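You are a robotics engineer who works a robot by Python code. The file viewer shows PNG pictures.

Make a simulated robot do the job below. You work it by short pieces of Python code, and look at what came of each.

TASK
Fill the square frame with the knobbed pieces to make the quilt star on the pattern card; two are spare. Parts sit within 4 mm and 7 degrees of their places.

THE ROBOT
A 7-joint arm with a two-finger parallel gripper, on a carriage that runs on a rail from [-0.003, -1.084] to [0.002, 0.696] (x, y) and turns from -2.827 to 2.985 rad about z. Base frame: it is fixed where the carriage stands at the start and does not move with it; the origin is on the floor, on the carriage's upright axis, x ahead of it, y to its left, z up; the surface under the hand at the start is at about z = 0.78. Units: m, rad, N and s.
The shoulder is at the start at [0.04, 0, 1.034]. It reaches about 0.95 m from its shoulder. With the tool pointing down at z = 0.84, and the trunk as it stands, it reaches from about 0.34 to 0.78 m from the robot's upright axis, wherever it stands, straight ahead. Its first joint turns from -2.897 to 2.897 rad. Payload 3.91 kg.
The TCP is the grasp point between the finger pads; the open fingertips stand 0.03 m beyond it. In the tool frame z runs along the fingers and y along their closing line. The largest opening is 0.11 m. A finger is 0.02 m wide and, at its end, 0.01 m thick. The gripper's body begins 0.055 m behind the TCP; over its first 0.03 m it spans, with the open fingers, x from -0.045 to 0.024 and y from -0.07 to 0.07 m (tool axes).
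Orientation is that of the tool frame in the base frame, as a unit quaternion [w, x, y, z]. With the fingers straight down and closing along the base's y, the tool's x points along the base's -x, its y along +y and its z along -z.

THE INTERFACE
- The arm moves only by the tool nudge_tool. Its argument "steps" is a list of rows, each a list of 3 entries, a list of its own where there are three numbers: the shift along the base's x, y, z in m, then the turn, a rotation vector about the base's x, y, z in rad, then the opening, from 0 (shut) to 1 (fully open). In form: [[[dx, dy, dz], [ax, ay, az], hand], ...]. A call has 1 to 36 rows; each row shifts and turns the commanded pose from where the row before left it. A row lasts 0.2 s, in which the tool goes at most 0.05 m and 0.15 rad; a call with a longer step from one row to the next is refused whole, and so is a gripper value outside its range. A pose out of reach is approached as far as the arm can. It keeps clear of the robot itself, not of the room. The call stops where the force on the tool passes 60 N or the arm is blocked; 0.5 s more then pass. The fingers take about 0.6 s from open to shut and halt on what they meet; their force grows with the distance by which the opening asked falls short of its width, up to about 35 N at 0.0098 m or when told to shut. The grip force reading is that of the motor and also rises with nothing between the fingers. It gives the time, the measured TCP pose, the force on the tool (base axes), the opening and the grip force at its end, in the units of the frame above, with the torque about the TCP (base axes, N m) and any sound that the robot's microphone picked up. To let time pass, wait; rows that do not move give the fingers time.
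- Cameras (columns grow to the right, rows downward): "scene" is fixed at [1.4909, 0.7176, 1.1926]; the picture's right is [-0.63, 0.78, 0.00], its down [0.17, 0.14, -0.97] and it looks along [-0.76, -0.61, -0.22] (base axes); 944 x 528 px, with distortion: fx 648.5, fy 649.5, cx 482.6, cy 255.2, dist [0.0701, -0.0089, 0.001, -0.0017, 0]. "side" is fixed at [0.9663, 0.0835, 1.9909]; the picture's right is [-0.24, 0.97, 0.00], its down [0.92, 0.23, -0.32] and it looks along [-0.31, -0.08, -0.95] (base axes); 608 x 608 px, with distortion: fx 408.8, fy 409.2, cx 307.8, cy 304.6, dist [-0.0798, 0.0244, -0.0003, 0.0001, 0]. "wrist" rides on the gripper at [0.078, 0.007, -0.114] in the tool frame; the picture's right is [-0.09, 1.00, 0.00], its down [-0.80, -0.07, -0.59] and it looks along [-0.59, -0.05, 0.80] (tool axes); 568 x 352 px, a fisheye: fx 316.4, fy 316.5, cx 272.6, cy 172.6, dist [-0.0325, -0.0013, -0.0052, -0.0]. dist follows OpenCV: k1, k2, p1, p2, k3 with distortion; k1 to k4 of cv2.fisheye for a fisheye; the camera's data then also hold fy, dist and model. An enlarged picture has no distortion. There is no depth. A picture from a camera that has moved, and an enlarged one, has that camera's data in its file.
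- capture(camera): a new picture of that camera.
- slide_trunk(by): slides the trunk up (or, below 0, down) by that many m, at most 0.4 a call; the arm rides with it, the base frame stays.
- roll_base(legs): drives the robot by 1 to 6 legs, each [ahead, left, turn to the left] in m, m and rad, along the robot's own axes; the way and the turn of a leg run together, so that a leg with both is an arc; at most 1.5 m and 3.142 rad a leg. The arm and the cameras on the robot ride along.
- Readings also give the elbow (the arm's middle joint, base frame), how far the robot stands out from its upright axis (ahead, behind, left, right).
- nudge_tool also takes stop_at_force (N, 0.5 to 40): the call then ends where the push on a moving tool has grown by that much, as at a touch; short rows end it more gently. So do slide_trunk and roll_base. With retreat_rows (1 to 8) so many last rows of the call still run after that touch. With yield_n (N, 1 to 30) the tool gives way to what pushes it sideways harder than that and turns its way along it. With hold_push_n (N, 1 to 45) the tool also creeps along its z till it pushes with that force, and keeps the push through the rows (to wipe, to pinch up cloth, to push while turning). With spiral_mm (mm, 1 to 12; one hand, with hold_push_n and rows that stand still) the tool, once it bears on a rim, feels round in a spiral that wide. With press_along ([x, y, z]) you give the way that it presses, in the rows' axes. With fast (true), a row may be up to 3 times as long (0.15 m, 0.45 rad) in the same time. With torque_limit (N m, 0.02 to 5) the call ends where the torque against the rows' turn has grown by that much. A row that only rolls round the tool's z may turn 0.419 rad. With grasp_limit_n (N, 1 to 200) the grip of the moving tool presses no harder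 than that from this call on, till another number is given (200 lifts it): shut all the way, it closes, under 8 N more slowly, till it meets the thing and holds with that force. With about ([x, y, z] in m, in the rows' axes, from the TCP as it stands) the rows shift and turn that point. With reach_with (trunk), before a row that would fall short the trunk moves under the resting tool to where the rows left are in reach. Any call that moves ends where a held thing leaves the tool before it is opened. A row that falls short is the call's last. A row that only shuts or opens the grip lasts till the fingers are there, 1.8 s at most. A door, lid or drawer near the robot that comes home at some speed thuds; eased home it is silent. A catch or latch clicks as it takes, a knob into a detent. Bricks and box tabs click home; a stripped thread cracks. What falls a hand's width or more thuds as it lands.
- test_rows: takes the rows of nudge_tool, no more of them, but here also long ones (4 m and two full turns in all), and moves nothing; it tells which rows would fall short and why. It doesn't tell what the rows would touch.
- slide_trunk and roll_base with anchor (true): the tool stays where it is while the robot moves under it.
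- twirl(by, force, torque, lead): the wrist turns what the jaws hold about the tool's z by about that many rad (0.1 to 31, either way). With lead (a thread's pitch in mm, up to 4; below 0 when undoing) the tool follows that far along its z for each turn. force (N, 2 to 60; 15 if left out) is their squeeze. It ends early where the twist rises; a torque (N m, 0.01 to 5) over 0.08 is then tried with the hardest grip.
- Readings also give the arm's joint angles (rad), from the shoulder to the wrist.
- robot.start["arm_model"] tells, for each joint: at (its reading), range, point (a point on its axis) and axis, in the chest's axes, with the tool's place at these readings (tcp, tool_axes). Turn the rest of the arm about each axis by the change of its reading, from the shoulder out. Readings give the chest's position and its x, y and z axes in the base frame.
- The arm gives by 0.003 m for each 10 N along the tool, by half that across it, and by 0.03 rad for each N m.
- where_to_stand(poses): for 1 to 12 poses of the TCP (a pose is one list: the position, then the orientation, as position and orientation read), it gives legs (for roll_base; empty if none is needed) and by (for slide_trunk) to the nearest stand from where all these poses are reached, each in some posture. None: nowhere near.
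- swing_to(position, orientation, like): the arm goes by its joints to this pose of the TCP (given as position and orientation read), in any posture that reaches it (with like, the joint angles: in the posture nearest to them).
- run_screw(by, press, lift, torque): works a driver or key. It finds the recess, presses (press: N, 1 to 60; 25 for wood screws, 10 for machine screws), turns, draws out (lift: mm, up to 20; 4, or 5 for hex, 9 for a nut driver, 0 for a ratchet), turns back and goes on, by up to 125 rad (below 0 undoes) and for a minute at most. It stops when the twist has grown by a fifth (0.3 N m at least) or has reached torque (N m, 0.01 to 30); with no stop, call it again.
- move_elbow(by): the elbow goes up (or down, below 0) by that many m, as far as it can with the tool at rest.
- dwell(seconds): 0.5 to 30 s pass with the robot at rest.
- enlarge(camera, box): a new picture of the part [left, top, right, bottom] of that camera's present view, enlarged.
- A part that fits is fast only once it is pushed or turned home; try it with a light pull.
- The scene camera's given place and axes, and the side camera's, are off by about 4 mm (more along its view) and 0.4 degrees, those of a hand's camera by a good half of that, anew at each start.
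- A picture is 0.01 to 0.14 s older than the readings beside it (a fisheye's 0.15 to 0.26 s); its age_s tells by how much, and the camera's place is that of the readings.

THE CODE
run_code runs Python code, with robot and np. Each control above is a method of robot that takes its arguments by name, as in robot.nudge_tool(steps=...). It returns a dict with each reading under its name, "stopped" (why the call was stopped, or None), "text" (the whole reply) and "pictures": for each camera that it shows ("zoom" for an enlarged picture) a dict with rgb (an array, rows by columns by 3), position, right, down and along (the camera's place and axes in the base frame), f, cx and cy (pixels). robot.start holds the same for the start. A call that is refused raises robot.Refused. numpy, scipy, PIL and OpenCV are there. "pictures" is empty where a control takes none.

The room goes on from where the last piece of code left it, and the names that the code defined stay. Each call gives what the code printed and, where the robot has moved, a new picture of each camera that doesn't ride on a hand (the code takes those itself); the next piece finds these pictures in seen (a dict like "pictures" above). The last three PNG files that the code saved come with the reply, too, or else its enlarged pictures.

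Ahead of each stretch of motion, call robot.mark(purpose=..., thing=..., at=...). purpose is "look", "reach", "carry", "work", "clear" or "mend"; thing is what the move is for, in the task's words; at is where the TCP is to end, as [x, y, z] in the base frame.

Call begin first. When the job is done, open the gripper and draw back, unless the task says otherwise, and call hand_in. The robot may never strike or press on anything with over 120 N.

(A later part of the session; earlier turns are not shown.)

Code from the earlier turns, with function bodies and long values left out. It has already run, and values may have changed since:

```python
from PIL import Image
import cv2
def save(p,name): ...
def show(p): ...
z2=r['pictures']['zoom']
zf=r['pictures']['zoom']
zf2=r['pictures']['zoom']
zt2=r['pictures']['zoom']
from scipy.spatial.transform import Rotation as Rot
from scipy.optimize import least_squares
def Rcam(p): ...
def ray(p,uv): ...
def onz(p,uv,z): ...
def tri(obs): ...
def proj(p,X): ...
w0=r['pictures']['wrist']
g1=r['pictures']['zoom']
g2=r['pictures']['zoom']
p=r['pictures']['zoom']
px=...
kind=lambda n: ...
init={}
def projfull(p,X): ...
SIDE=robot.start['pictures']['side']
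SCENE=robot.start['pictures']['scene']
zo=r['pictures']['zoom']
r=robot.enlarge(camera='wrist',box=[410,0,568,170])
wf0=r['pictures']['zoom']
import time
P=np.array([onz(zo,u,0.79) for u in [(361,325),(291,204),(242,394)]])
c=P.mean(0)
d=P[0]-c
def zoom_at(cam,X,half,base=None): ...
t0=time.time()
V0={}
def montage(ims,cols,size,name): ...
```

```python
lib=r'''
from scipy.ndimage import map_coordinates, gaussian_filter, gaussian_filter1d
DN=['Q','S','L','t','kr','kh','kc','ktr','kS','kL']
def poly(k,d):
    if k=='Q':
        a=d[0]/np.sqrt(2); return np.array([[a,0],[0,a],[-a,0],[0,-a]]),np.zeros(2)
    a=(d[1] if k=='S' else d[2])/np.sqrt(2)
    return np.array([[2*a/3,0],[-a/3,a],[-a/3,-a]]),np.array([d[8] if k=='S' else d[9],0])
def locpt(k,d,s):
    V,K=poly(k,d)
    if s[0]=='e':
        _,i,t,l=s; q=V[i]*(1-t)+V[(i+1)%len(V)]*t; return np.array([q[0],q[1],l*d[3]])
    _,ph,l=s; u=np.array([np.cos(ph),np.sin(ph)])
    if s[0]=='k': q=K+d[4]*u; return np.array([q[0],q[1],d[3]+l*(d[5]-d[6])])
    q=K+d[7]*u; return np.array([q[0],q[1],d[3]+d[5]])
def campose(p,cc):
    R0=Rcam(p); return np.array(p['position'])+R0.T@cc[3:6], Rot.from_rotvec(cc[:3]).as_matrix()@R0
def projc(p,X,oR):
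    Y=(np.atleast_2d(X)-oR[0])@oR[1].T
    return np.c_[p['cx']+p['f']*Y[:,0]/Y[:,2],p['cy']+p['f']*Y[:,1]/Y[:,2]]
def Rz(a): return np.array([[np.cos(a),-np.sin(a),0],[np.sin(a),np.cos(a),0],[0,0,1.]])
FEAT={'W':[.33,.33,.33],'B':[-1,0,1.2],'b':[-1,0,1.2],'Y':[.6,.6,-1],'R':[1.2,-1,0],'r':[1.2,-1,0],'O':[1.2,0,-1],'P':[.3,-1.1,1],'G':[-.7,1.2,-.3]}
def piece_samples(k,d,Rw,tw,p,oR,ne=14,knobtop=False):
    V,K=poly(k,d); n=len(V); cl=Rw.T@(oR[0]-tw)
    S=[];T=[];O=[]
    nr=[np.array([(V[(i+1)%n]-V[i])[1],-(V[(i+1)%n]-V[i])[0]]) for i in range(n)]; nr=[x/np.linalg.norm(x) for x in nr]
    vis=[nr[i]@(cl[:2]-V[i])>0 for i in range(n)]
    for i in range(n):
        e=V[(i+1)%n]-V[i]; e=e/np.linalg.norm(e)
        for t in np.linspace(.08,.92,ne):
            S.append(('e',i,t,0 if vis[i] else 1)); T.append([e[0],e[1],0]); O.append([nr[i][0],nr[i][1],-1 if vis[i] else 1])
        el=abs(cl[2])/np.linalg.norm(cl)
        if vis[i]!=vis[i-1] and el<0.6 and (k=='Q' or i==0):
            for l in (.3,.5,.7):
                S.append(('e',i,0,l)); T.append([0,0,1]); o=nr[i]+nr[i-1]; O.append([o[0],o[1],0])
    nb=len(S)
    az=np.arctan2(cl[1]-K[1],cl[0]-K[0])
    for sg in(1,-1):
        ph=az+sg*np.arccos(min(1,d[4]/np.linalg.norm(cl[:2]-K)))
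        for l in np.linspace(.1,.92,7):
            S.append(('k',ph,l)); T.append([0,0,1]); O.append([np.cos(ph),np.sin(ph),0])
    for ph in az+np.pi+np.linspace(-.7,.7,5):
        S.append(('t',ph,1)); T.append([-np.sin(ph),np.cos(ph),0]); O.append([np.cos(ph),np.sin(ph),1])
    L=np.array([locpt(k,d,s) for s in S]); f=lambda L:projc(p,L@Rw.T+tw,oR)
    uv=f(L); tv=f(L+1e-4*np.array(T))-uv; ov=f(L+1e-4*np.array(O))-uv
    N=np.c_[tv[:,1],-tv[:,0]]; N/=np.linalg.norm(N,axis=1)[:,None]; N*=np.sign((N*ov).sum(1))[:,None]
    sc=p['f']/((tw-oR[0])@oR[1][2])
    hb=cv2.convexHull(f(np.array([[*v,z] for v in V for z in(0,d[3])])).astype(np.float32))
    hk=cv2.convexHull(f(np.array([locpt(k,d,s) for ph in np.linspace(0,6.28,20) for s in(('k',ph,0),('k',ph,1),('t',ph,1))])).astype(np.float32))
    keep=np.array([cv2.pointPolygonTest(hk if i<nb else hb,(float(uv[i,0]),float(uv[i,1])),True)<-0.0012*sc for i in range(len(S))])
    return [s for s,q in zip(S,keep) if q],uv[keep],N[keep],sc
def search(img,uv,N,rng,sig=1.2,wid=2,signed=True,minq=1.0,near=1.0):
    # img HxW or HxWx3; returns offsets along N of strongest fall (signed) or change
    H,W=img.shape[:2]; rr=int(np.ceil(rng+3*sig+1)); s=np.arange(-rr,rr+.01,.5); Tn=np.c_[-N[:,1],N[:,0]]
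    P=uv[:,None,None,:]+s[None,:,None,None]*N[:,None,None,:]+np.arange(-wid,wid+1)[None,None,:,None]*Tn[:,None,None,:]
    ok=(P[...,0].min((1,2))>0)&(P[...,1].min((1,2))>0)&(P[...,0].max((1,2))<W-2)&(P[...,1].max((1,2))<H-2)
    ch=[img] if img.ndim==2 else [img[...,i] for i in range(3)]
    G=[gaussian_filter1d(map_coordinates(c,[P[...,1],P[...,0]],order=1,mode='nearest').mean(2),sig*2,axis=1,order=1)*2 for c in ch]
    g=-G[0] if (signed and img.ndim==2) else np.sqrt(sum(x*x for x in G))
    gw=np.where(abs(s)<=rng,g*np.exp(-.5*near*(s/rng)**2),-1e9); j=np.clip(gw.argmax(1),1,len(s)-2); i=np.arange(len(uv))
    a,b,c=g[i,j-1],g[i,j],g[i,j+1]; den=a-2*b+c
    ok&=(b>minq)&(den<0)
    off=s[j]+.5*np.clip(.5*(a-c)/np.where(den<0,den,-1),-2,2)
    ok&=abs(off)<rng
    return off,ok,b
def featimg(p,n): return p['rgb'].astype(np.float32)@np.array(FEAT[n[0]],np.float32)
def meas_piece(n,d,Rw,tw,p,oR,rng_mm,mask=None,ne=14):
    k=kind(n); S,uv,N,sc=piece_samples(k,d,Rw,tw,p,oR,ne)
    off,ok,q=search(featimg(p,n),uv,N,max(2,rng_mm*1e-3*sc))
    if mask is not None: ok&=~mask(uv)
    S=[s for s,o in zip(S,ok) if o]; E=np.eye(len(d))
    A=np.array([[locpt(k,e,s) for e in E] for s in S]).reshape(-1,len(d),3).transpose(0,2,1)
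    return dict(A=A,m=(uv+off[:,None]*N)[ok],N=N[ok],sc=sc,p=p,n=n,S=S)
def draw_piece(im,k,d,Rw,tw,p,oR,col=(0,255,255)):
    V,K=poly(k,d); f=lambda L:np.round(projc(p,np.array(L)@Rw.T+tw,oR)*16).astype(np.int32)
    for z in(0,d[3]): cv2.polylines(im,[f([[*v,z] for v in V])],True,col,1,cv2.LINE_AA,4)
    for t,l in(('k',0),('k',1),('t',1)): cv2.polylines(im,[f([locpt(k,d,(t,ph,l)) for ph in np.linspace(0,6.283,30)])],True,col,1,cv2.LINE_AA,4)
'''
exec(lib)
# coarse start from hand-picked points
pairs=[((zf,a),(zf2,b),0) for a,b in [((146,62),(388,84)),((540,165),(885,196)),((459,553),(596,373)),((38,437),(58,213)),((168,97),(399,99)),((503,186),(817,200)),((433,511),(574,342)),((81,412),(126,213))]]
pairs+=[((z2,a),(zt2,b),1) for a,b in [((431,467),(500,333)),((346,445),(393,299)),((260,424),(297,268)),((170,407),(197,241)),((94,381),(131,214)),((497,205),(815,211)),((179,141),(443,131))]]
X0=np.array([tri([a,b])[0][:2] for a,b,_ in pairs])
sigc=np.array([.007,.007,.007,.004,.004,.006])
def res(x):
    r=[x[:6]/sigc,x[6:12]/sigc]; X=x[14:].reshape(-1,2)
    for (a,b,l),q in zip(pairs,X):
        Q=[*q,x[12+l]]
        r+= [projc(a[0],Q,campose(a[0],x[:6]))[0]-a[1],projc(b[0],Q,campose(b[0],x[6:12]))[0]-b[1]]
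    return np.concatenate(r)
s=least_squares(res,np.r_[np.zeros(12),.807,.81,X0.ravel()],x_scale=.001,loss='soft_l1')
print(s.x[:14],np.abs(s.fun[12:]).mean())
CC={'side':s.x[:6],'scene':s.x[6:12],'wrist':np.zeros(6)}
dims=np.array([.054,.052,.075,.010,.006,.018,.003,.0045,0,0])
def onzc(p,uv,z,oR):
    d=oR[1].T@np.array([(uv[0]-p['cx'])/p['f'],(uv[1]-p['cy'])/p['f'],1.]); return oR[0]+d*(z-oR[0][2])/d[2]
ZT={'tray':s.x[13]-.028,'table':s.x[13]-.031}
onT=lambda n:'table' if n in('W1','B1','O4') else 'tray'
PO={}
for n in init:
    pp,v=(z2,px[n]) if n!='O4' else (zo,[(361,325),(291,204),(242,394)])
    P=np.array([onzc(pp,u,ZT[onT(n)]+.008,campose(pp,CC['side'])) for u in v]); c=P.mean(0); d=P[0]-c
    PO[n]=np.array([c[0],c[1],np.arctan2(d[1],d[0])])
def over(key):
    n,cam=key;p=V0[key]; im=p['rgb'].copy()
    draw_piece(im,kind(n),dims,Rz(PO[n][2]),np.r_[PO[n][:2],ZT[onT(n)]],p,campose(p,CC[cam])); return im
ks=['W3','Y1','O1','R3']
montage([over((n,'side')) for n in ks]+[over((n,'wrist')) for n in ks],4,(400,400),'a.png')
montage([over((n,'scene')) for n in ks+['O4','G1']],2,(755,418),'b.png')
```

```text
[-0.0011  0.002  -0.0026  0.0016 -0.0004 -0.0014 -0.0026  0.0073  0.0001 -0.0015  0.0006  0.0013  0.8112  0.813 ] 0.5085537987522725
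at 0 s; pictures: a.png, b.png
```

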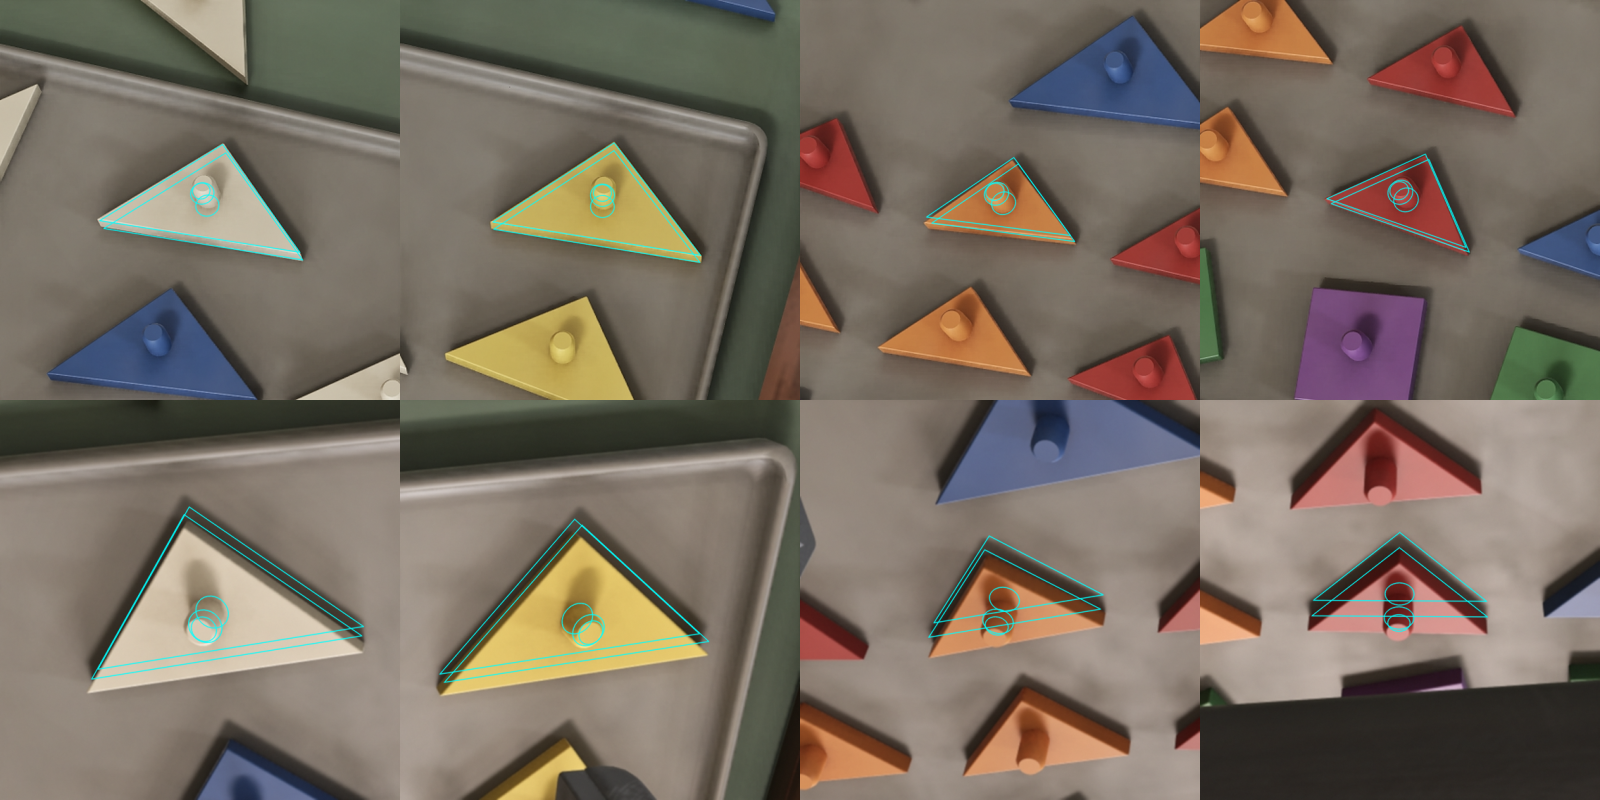

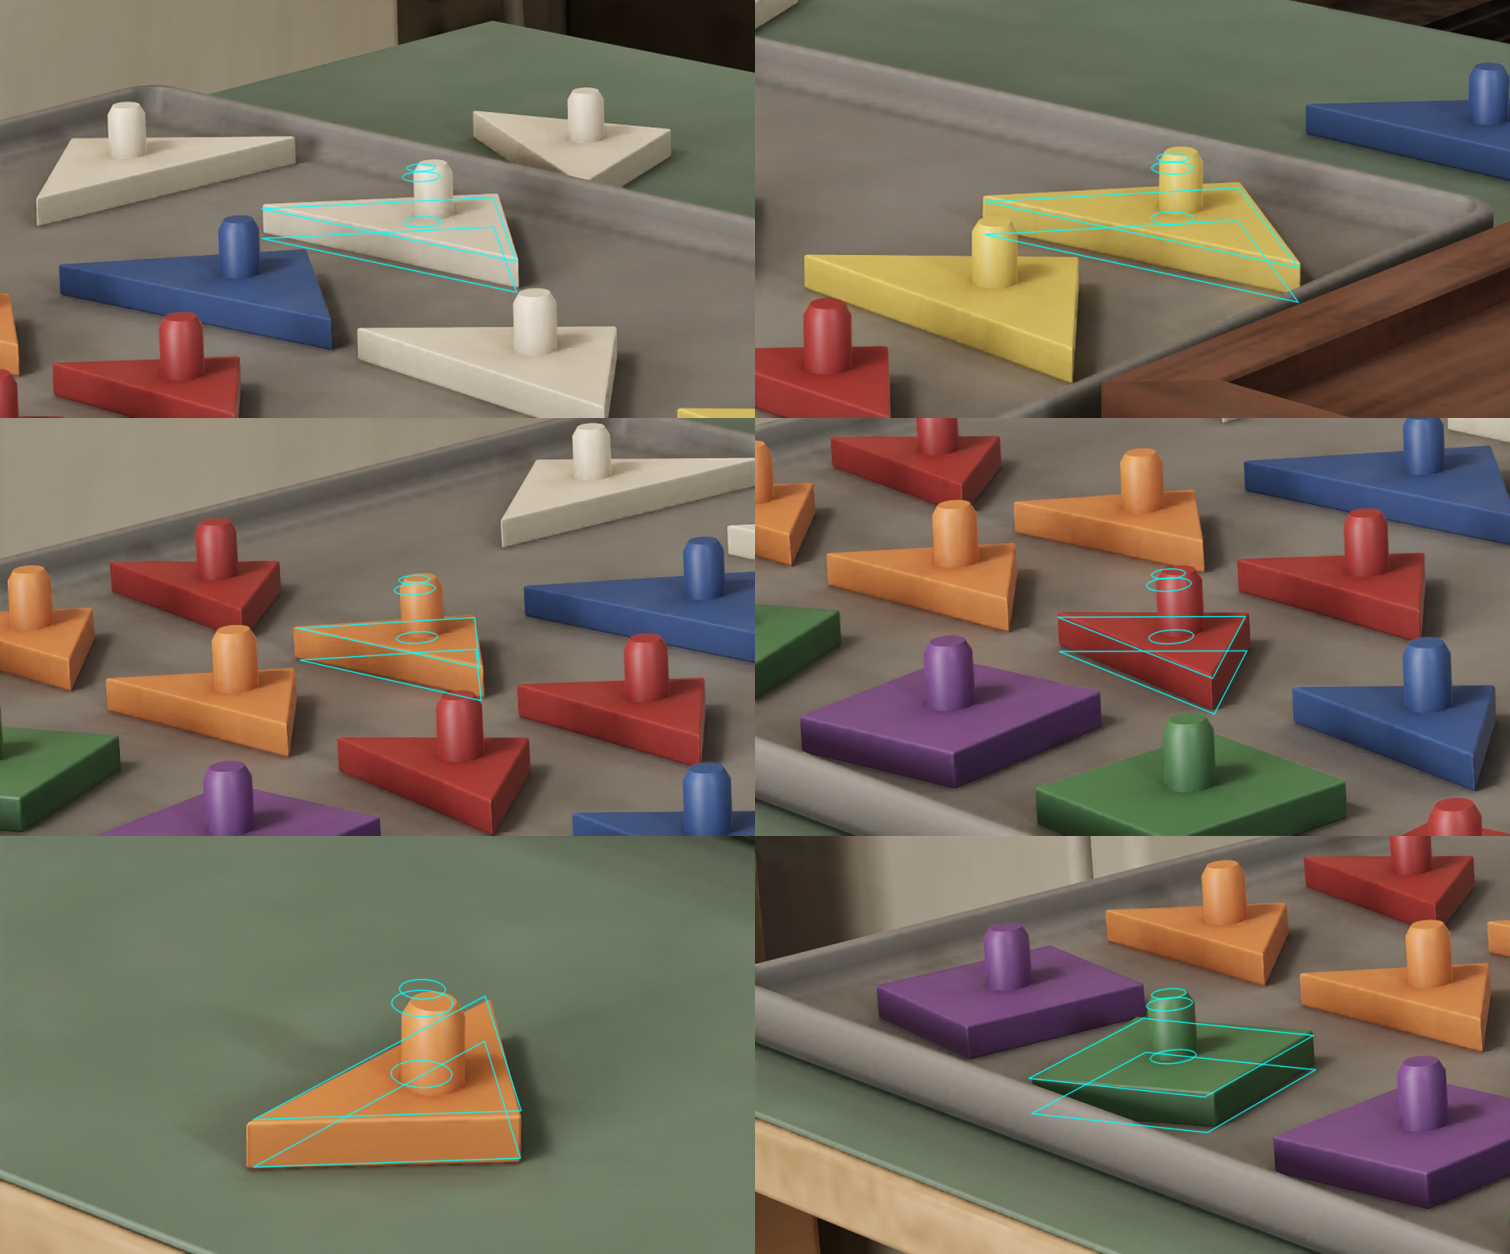

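```python
dims=np.array([.054,.0525,.075,.009,.0065,.018,.003,.0047,.003,.0043])
FR=np.array([0.5255,0.21,-0.04]); FD=np.array([.1115,.132,.810,.800]) # x,y,th ; inner half, outer half, ztop, zfloor
Xc=s.x[14:].reshape(-1,2)[:8]; FR[:2]=Xc.mean(0); FD[2]=s.x[12]; FD[3]=FD[2]-.010
FV=[]
for sx in(-1,1):
    for sy in(-1,1):
        X=np.r_[FR[:2],.81]+Rz(FR[2])@[sx*.07,sy*.07,0]
        FV.append(zoom_at('side',X,(40,40))); FV.append(zoom_at('scene',X,(72,40)))
lib2=r'''
def meas_frame(p,oR,rng_mm,FR_=None,mask=None,which='iof',ne=40):
    F=FR if FR_ is None else FR_
    Rw=Rz(F[2]); tw=np.r_[F[:2],0]; cl=Rw.T@(oR[0]-tw); A=[];T=[];tag=[]
    for k in range(4):
        nn=Rz(k*np.pi/2)[:,0]; tt=Rz(k*np.pi/2)[:,1]
        for t in np.linspace(-.96,.96,ne):
            for w,(a,b) in (('i',(0,2)),('o',(1,2)),('f',(0,3))):
                if w not in which: continue
                visin=(cl@nn<FD[0])
                if w=='f' and (FD[0]-cl@nn)/(cl[2]-FD[3])<.3: continue
                M=np.zeros((3,4)); M[:,a]=nn+t*tt; M[2,b]=1; A.append(M); T.append(tt)
                tag.append((w,k,bool(visin) if w!='o' else bool(cl@nn>FD[1])))
    A=np.array(A); L=A@FD; f=lambda L:projc(p,L@Rw.T+tw,oR)
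    dep=((L@Rw.T+tw)-oR[0])@oR[1][2]
    uv=f(L); tv=f(L+1e-4*np.array(T))-uv; N=np.c_[tv[:,1],-tv[:,0]]; N/=np.linalg.norm(N,axis=1)[:,None]
    H,W=p['rgb'].shape[:2]; ins=(dep>.03)&(uv[:,0]>0)&(uv[:,1]>0)&(uv[:,0]<W)&(uv[:,1]<H)
    sc=p['f']/np.median(dep[ins]) if ins.any() else 1000
    off,ok,q=search(p['rgb'].astype(np.float32),uv,N,max(2,rng_mm*1e-3*sc),signed=False,wid=3,minq=2.)
    ok&=ins
    if mask is not None: ok&=~mask(uv)
    return dict(A=A[ok],m=(uv+off[:,None]*N)[ok],N=N[ok],sc=sc,p=p,n='F',tag=[t for t,o in zip(tag,ok) if o],q=q[ok])
def draw_frame(im,p,oR,col=(0,255,255),F=None):
    F=FR if F is None else F
    for h,z in((FD[0],FD[2]),(FD[1],FD[2]),(FD[0],FD[3])):
        C=np.array([[h,h,z],[-h,h,z],[-h,-h,z],[h,-h,z],[h,h,z]])
        for i in range(4):
            L=np.linspace(C[i],C[i+1],20)@Rz(F[2]).T+np.r_[F[:2],0]; L=L[(L-oR[0])@oR[1][2]>.04]
            if len(L)>1: cv2.polylines(im,[np.round(projc(p,L,oR)*16).astype(np.int32)],False,col,1,cv2.LINE_AA,4)
def eres(m,d,Rw,tw,oR):
    if len(m['m'])==0: return np.zeros(0)
    return ((projc(m['p'],(m['A']@d)@Rw.T+tw,oR)-m['m'])*m['N']).sum(1)/m['sc']*1000
'''
exec(lib2)
names=list(PO)
cams=['side','scene','wrist']
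SIG={'side':sigc,'scene':sigc,'wrist':sigc*.6}
def pack(): return np.r_[np.concatenate([CC[c] for c in cams]),dims,ZT['tray'],ZT['table'],FR,FD,np.concatenate([PO[n] for n in names])]
def unpack(x):
    return {c:x[6*i:6*i+6] for i,c in enumerate(cams)},x[18:28],{'tray':x[28],'table':x[29]},x[30:33],x[33:37],{n:x[37+3*i:40+3*i] for i,n in enumerate(names)}
def ba(M,fs):
    def res(x):
        cc,d,zt,fr,fd,po=unpack(x)
        oR={c:campose(b,cc[c]) for c,b in zip(cams,(SIDE,SCENE,w0))}
        r=[]
        for m in M:
            n=m['n']; o=oR[m['p']['cam']]
            r.append((eres(m,fd,Rz(fr[2]),np.r_[fr[:2],0],o) if n=='F' else eres(m,d,Rz(po[n][2]),np.r_[po[n][:2],zt[onT(n)]],o))/fs)
        r=np.concatenate(r); r=np.sign(r)*np.sqrt(np.log1p(r*r))*0.4
        return np.r_[np.concatenate([cc[c]/SIG[c] for c in cams]),r]
    s=least_squares(res,pack(),x_scale=.001,max_nfev=15); return s
CC['wrist']=np.array([-.005,0,0,0,-.003,0])
t0=time.time()
for rng,fs in((4,1.),(2,.5),(1,.25),(.8,.15)):
    M=[meas_piece(n,dims,Rz(PO[n][2]),np.r_[PO[n][:2],ZT[onT(n)]],p,campose(p,CC[c]),rng) for (n,c),p in V0.items()]
    M+=[meas_frame(p,campose(p,CC[p['cam']]),min(rng,1.5)) for p in FV]
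    sb=ba(M,fs); CC,dims,ZT,FR,FD,PO=unpack(sb.x)
    print(rng,dims*1000,ZT,FR,FD,np.median(abs(sb.fun[18:]))*fs/.4,time.time()-t0)
print(CC)
montage([over((n,'side')) for n in ks]+[over((n,'wrist')) for n in ks],4,(400,400),'a.png')
montage([over((n,'scene')) for n in ks+['O4','G1']],2,(755,418),'b.png')
def overF(p):
    im=p['rgb'].copy(); draw_frame(im,p,campose(p,CC[p['cam']])); return im
montage([overF(p) for p in FV[1::2]],2,(755,418),'c.png')
```

```text
4 [    53.0549     52.7431     75.5582      9.6462      6.5273     16.6799 -13731.0121      5.4765      3.9823      4.6411] {'tray': np.float64(0.7903099522272542), 'table': np.float64(0.7847983373202265)} [ 0.5307  0.2044 -0.0417] [0.1106 0.132  0.8141 0.8045] 0.20061110906888863 3.278280258178711
2 [ 5.3422e+01  5.3046e+01  7.5949e+01  9.5693e+00 -1.6824e+08  1.7370e+01  2.1267e+08  3.9362e+00  2.6358e+00  4.1008e+00] {'tray': np.float64(0.7891054209900179), 'table': np.float64(0.7831871450287133)} [ 0.5305  0.2047 -0.0425] [0.1106 0.1322 0.8124 0.8028] 0.09537468401341408 7.312305927276611
<string>:39: RuntimeWarning: invalid value encountered in arccos
1 [ 5.3422e+01  5.3046e+01  7.5949e+01  7.5215e+00 -1.6824e+08  1.5322e+01  2.1267e+08  4.5758e+00  3.3109e+02  5.7634e+01] {'tray': np.float64(0.7932116669161842), 'table': np.float64(0.7770331422025147)} [ 0.5325  0.2053 -0.0422] [0.1103 0.1319 0.8133 0.8038] 0.13975171478232098 8.041491985321045
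0.8 [ 5.3422e+01  5.3046e+01  7.5949e+01  1.0234e+01 -1.6824e+08  1.8035e+01  2.1267e+08  4.5096e+00  4.1093e+02  7.8991e+01] {'tray': np.float64(0.7885373392753502), 'table': np.float64(0.7844201099377296)} [ 0.5324  0.2054 -0.0422] [0.1101 0.1318 0.8141 0.805 ] 0.08259267566935889 8.980236291885376
{'side': array([-0.0008, -0.0001, -0.0018, -0.0002,  0.002 ,  0.0009]), 'scene': array([-0.0028,  0.0084, -0.0002, -0.0022, -0.0017, -0.0003]), 'wrist': array([-0.0009, -0.0016,  0.0005,  0.0003, -0.001 , -0.0011])}
at 0 s; pictures: a.png, b.png, c.png
```

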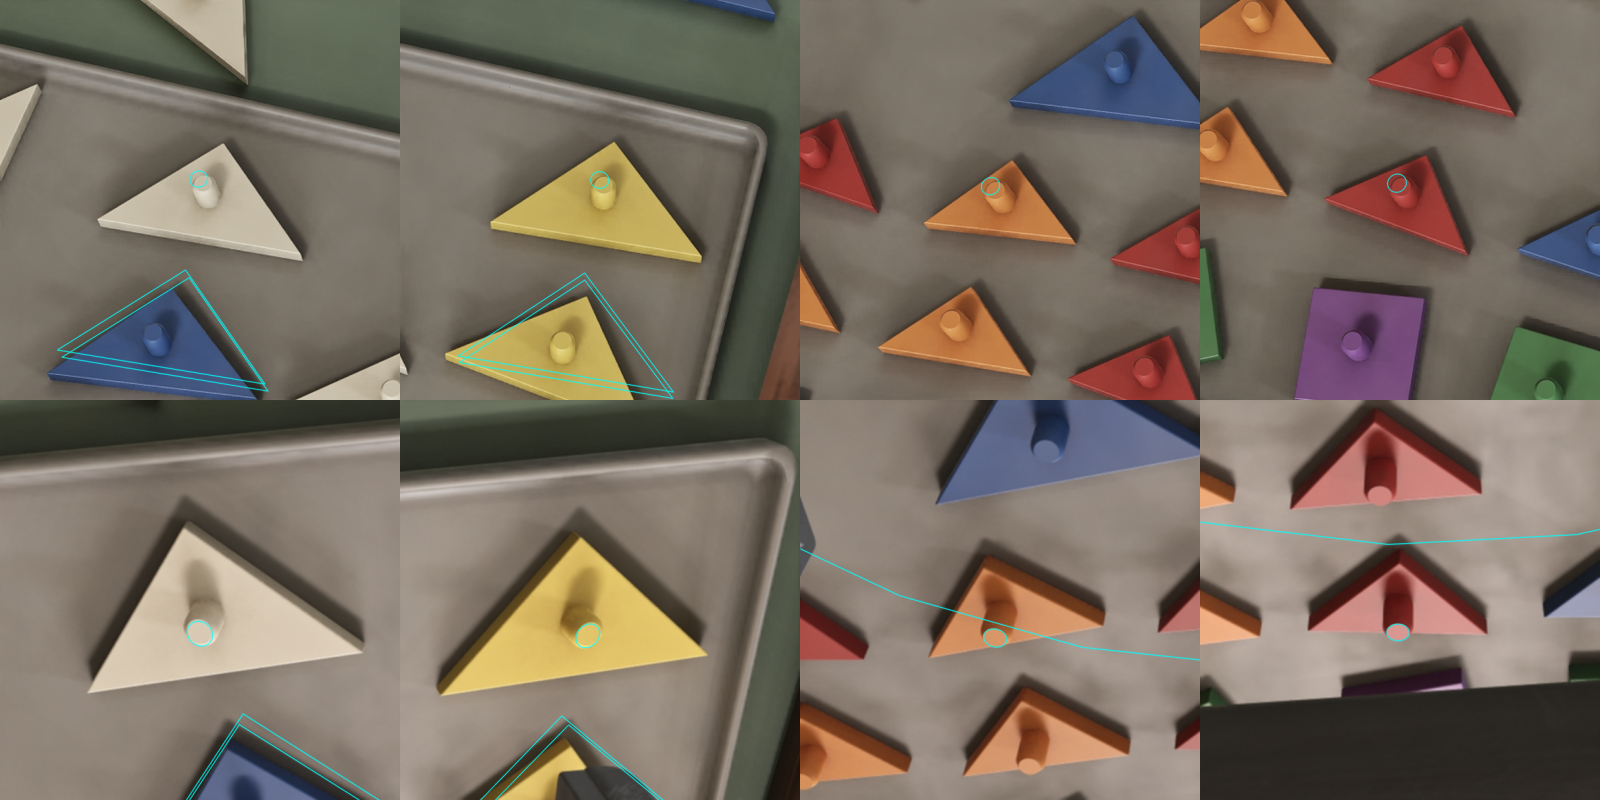

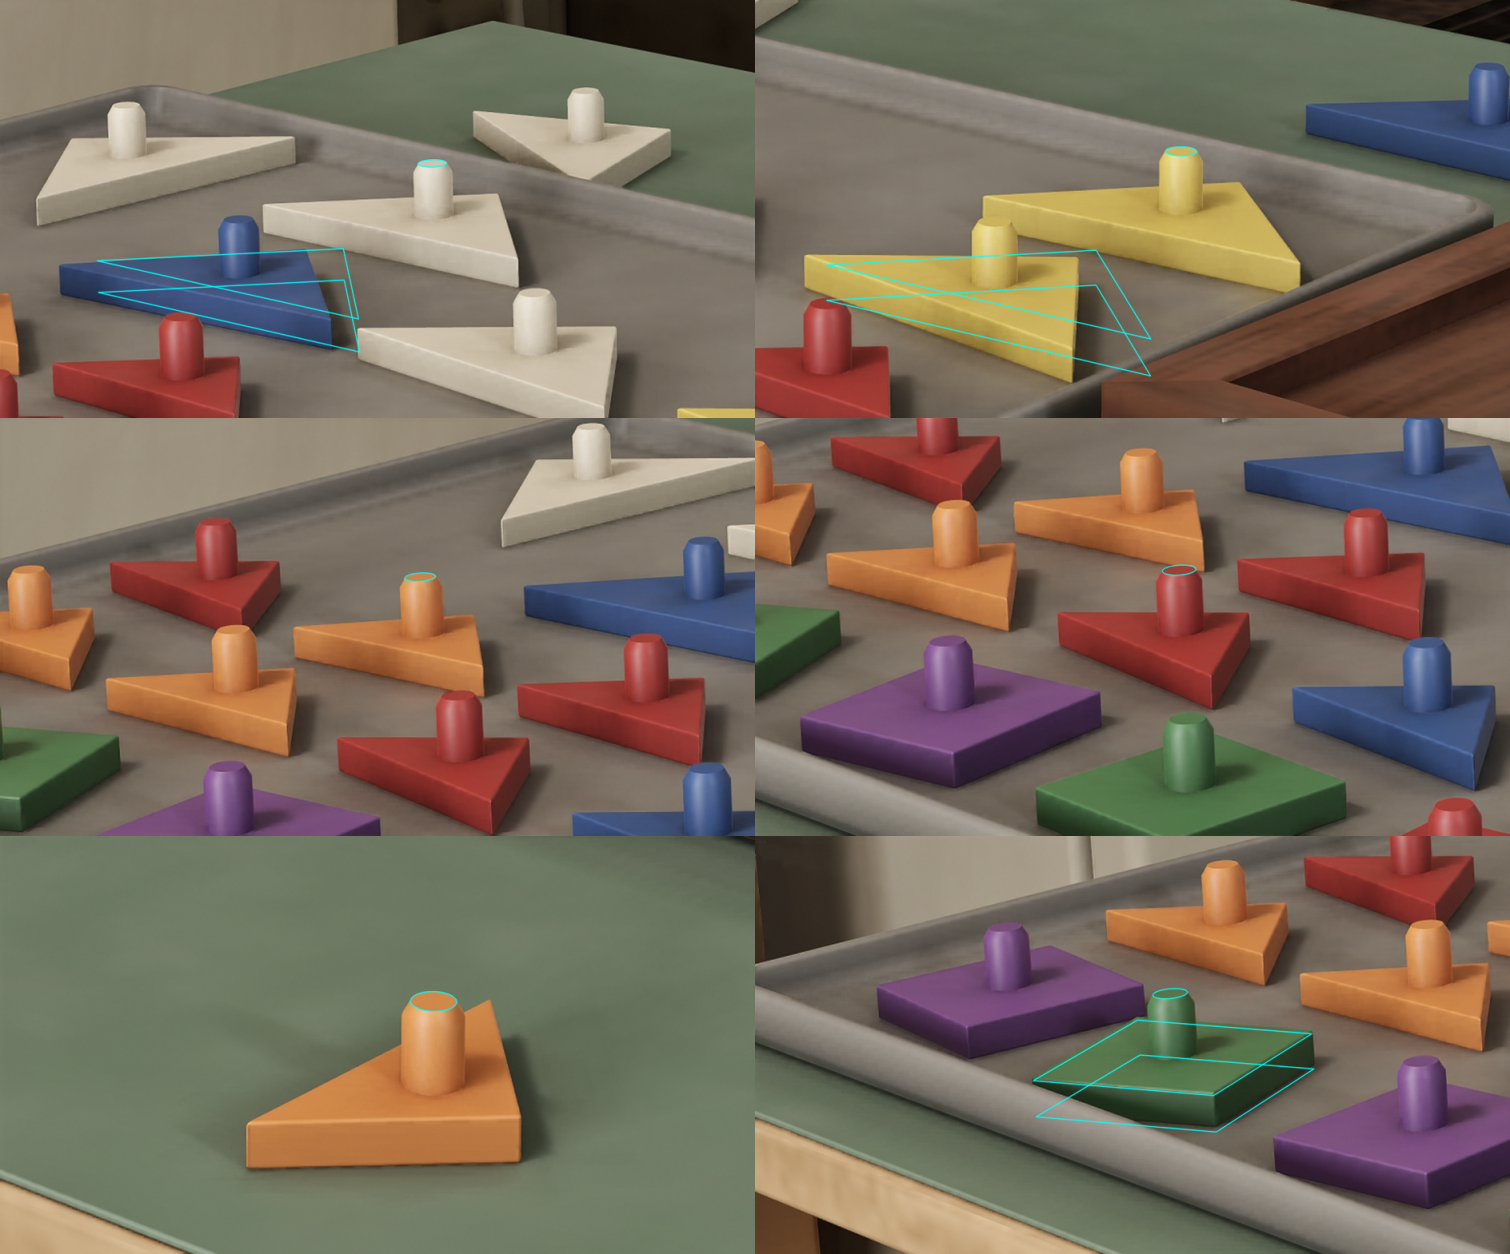

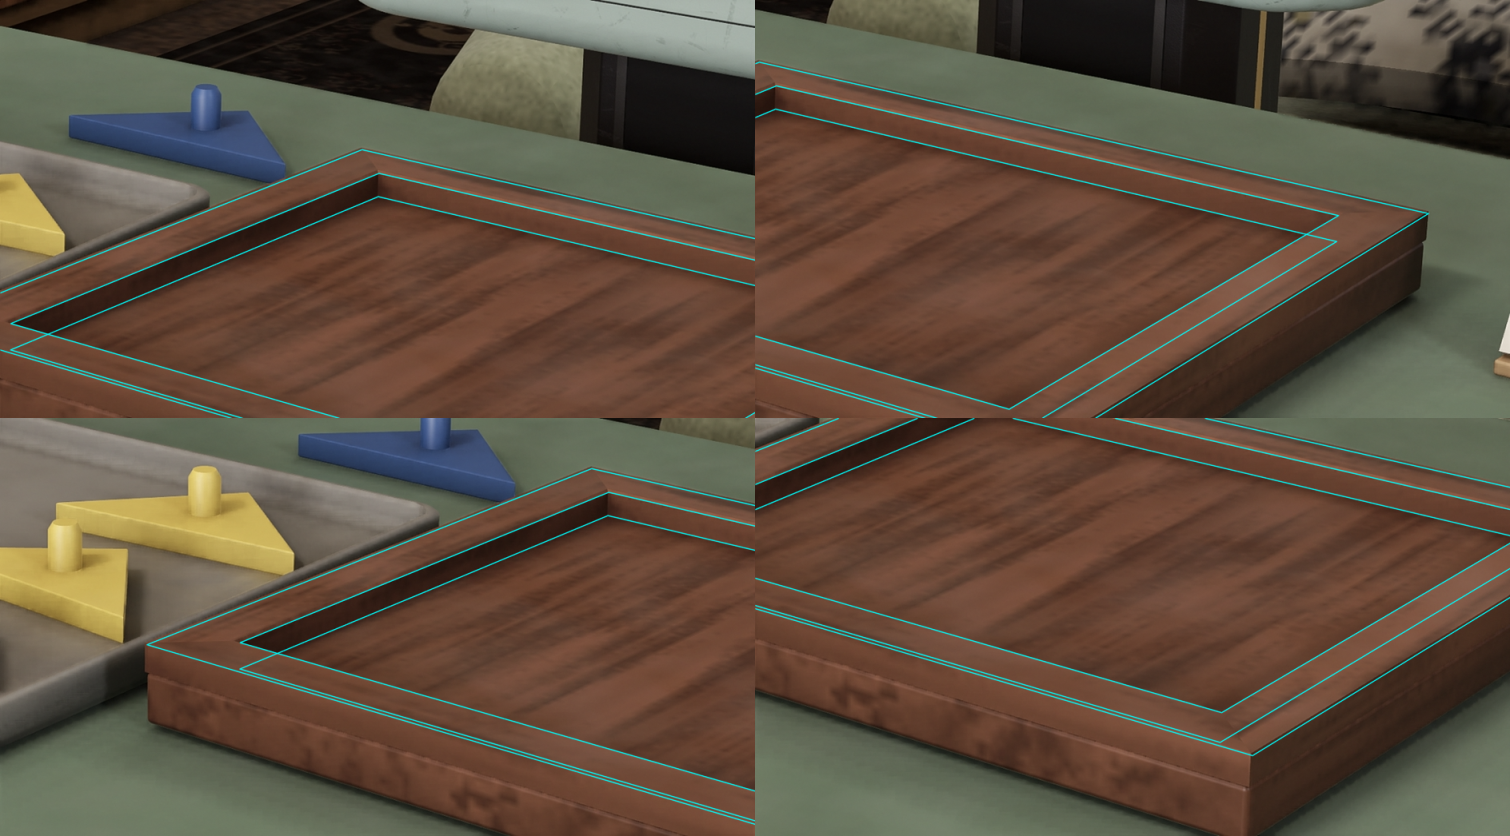

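```python
D0=np.array([.0535,.053,.076,.010,.0065,.017,.003,.0047,.003,.0043]); DS=np.array([2,2,2,2,1,2,.05,1,1,1])*1e-3
dims=D0.copy()
ZT={'tray':.789,'table':.783}
for n in init:
    pp,v=(z2,px[n]) if n!='O4' else (zo,[(361,325),(291,204),(242,394)])
    P=np.array([onzc(pp,u,ZT[onT(n)]+.008,campose(pp,CC['side'])) for u in v]); c=P.mean(0); d=P[0]-c
    PO[n]=np.array([c[0],c[1],np.arctan2(d[1],d[0])])
def ba(M,fs):
    x0=pack()
    def res(x):
        cc,d,zt,fr,fd,po=unpack(x)
        oR={c:campose(b,cc[c]) for c,b in zip(cams,(SIDE,SCENE,w0))}
        r=[]
        for m in M:
            n=m['n']; o=oR[m['p']['cam']]
            r.append((eres(m,fd,Rz(fr[2]),np.r_[fr[:2],0],o) if n=='F' else eres(m,d,Rz(po[n][2]),np.r_[po[n][:2],zt[onT(n)]],o))/fs)
        r=np.concatenate(r); r=np.sign(r)*np.sqrt(np.log1p(r*r))*0.4
        return np.r_[np.concatenate([cc[c]/SIG[c] for c in cams]),r,(d-D0)/DS,(x-x0)/.1]
    s=least_squares(res,x0,x_scale=.001,max_nfev=25); return s
for rng,fs in((4,1.),(2,.5),(1,.25),(.8,.15),(.8,.15)):
    M=[meas_piece(n,dims,Rz(PO[n][2]),np.r_[PO[n][:2],ZT[onT(n)]],p,campose(p,CC[c]),rng) for (n,c),p in V0.items()]
    M+=[meas_frame(p,campose(p,CC[p['cam']]),min(rng,1.5)) for p in FV]
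    sb=ba(M,fs); CC,dims,ZT,FR,FD,PO=unpack(sb.x)
    print(rng,dims*1000,ZT,FR,FD,np.median(abs(sb.fun[18:]))*fs/.4)
print(CC)
montage([over((n,'side')) for n in ks]+[over((n,'wrist')) for n in ks],4,(400,400),'a.png')
montage([over((n,'scene')) for n in ks+['O4','G1']],2,(755,418),'b.png')
def q2R(q): return Rot.from_quat([q[1],q[2],q[3],q[0]]).as_matrix()
def draw_fingers(im,p,oR,Rt,pt,op):
    for sg in(1,-1):
        for z in(0.03,0.0):
            L=np.array([[.01,sg*op/2,z],[-.01,sg*op/2,z],[-.01,sg*(op/2+.01),z],[.01,sg*(op/2+.01),z]])
            cv2.polylines(im,[np.round(projc(p,L@Rt.T+pt,oR)*16).astype(np.int32)],True,(0,255,255),1,cv2.LINE_AA,4)
        for q in L:
            cv2.polylines(im,[np.round(projc(p,np.array([q,q+[0,0,.03]])@Rt.T+pt,oR)*16).astype(np.int32)],False,(0,255,255),1,cv2.LINE_AA,4)
ims=[]
Rt0=q2R(robot.start['orientation']); pt0=np.array(robot.start['position'])
gw=robot.enlarge(camera='wrist',box=[80,60,460,240])['pictures']['zoom']
for p,c in((g1,'side'),(g2,'scene'),(gw,'wrist')):
    im=p['rgb'].copy(); draw_fingers(im,p,campose(p,CC[c]),Rt0,pt0,.11); ims.append(im)
montage([ims[0][200:600,100:500],ims[1][123:523,250:650],ims[2]],3,(600,600),'c.png')
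```

```text
4 [53.1189 52.7788 75.519   9.6249  6.2196 17.0809  3.      4.2048  2.9832  4.1989] {'tray': np.float64(0.7897251113083456), 'table': np.float64(0.7838209558479026)} [ 0.5313  0.2045 -0.0423] [0.1106 0.1321 0.813  0.8034] 0.15673621109029348
2 [53.3906 53.0081 75.9561  9.5698  6.2108 17.1818  3.      4.4892  3.003   4.2417] {'tray': np.float64(0.7890768328060813), 'table': np.float64(0.7831744993995814)} [ 0.5304  0.2047 -0.0425] [0.1106 0.1322 0.8124 0.8027] 0.09324352531322154
1 [53.7347 53.2129 76.0577  9.4787  6.2085 17.2144  3.      4.4916  3.0031  4.2961] {'tray': np.float64(0.7892977261941594), 'table': np.float64(0.7833909201805294)} [ 0.5299  0.2051 -0.0428] [0.1104 0.1323 0.8123 0.803 ] 0.05557759155129822
0.8 [53.7924 53.2334 76.0636  9.4594  6.208  17.2255  3.      4.4811  2.996   4.3142] {'tray': np.float64(0.7895050057797639), 'table': np.float64(0.7836049077078739)} [ 0.5296  0.2053 -0.0427] [0.1104 0.1323 0.8125 0.8033] 0.039792491654382416
0.8 [53.786  53.2311 76.0625  9.4604  6.2081 17.2254  3.      4.4807  2.9949  4.3149] {'tray': np.float64(0.7895056224872529), 'table': np.float64(0.7836049966587442)} [ 0.5296  0.2053 -0.0427] [0.1104 0.1323 0.8125 0.8033] 0.039314542629964054
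{'side': array([-0.0008, -0.0014, -0.0021, -0.0023, -0.0001, -0.0012]), 'scene': array([-0.0025,  0.0086, -0.0006, -0.0006, -0.0013, -0.    ]), 'wrist': array([-0.0029, -0.0024, -0.0012,  0.0009, -0.0006,  0.0005])}
at 0 s; pictures: a.png, b.png, c.png
```

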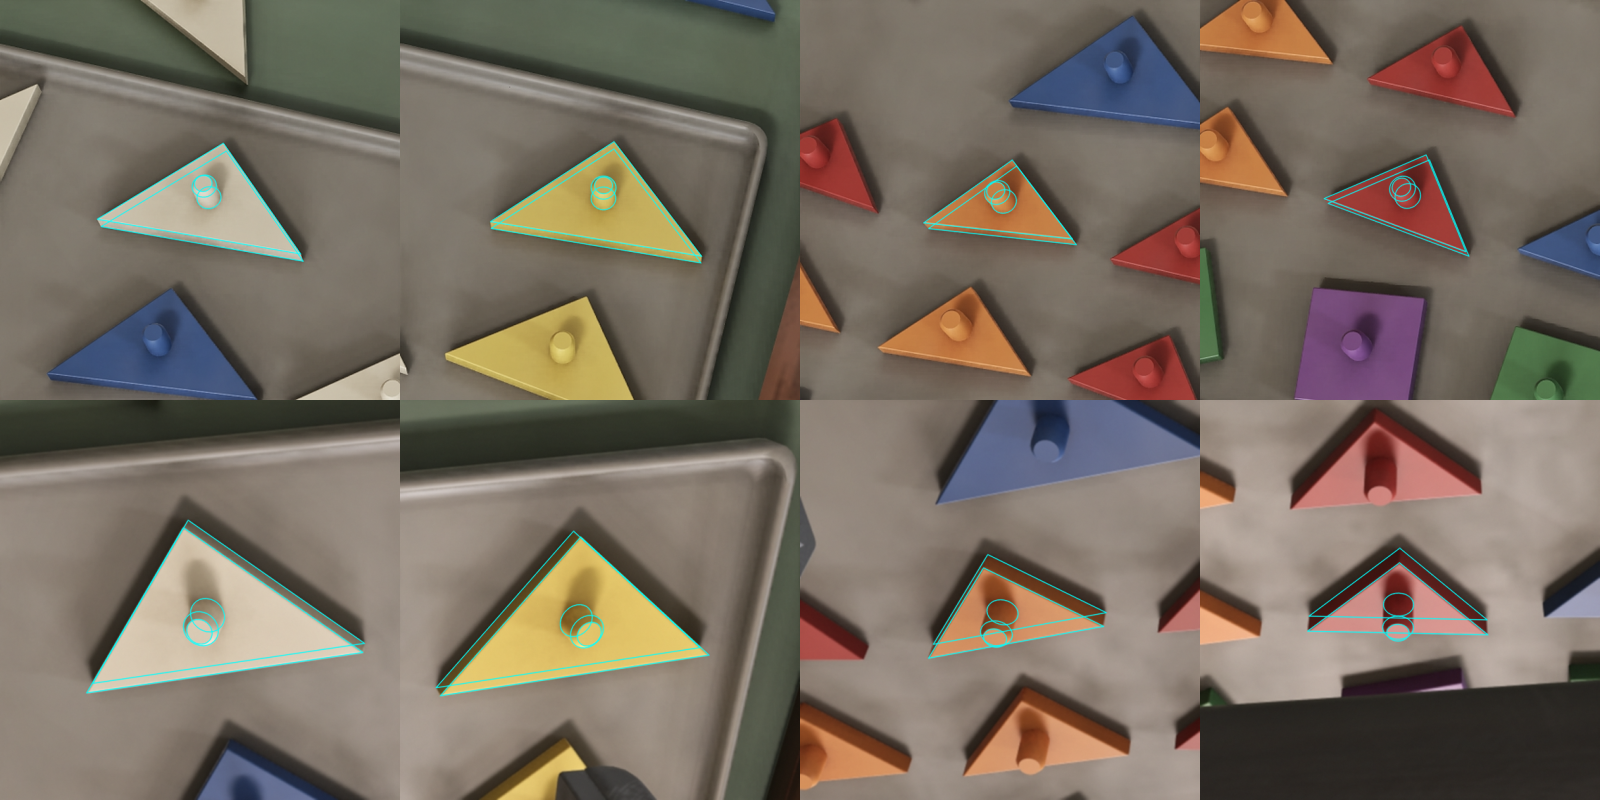

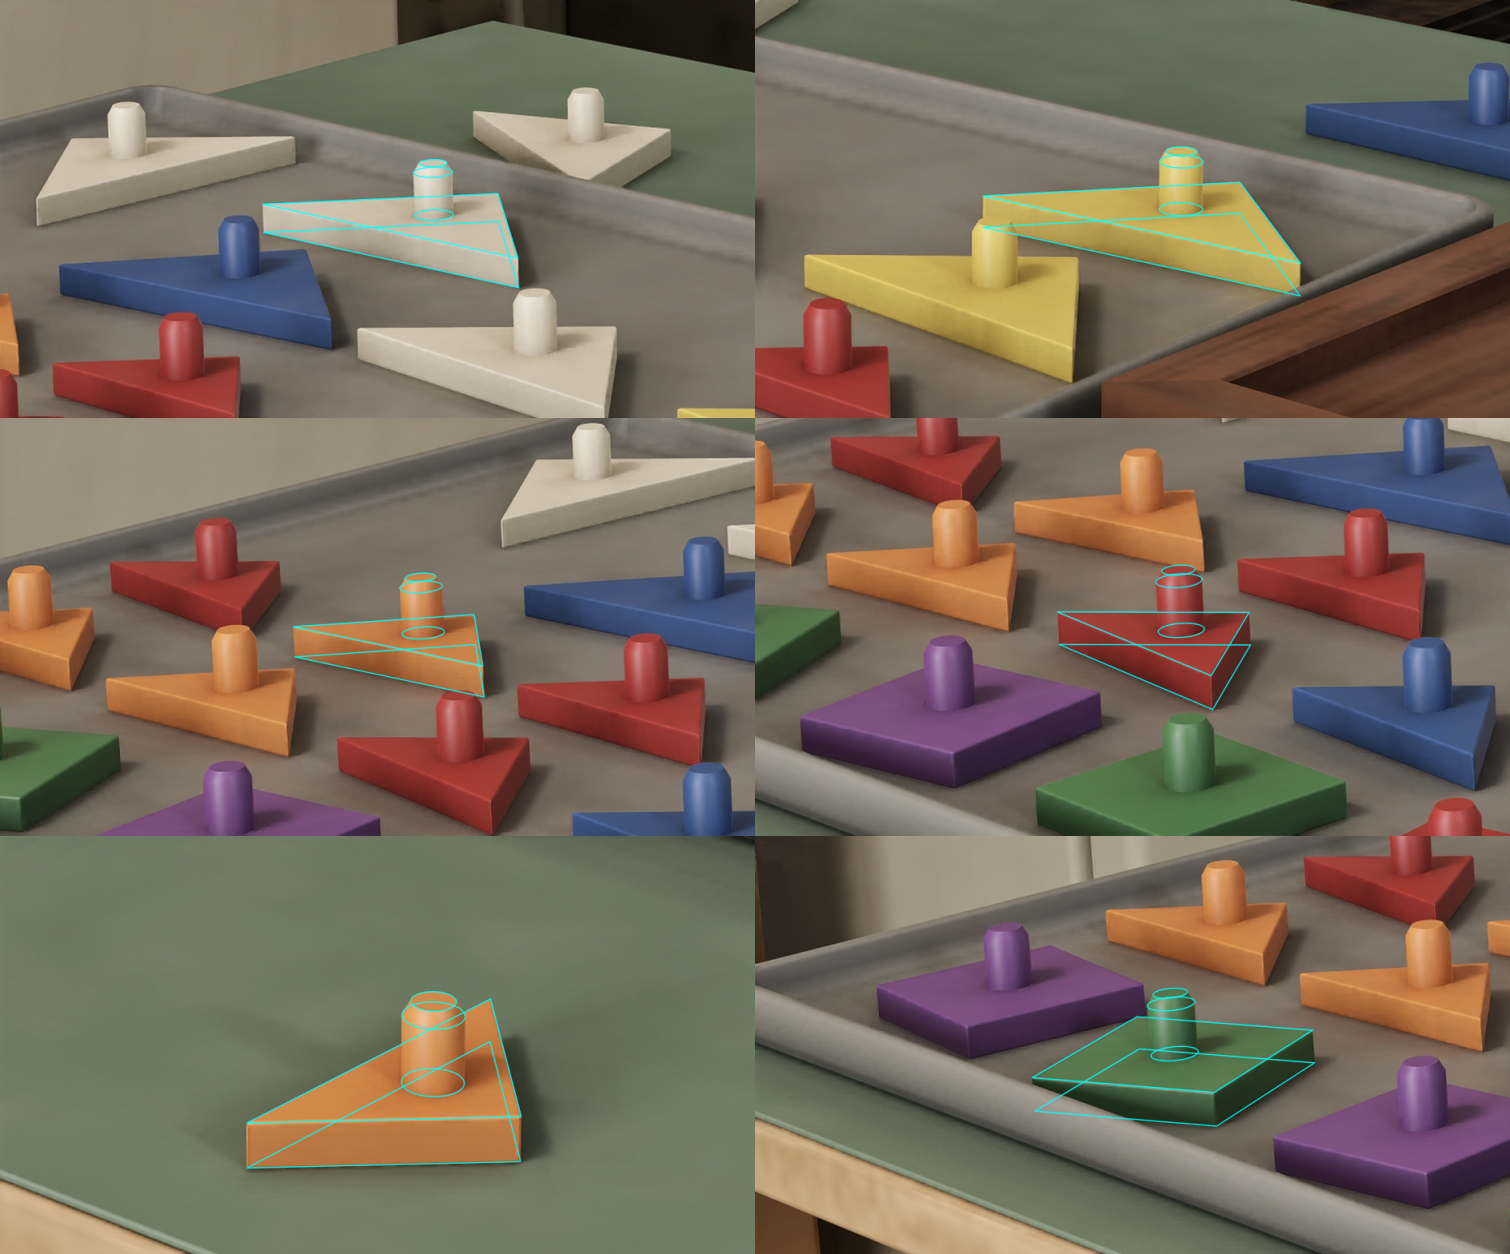

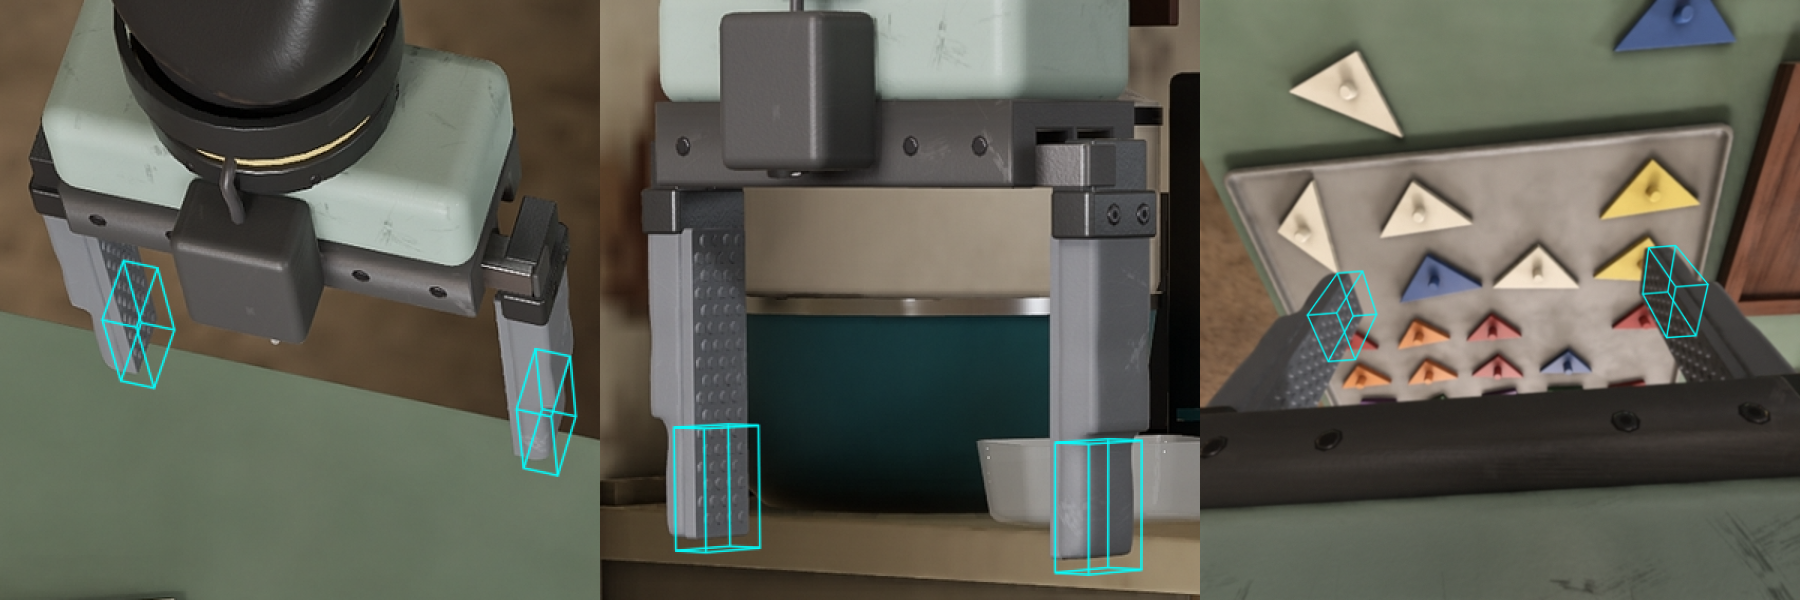

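```python
GV=[]
for sg in(-1,1):
    X=pt0+Rt0@[0,sg*.06,.015]
    GV.append(zoom_at('scene',X,(27,15))); GV.append(zoom_at('side',X,(15,15))); GV.append(zoom_at('wrist',X,(50,50),w0))
def ovg(p):
    im=p['rgb'].copy(); draw_fingers(im,p,campose(p,CC[p['cam']]),Rt0,pt0,.11); return im
montage([ovg(GV[0]),ovg(GV[3])],2,(944,523),'a.png')
montage([ovg(GV[1]),ovg(GV[4])],2,(608,608),'b.png')
montage([ovg(GV[2]),ovg(GV[5])],2,(568,568),'c.png')
```

```text
at 0 s; pictures: a.png, b.png, c.png
```

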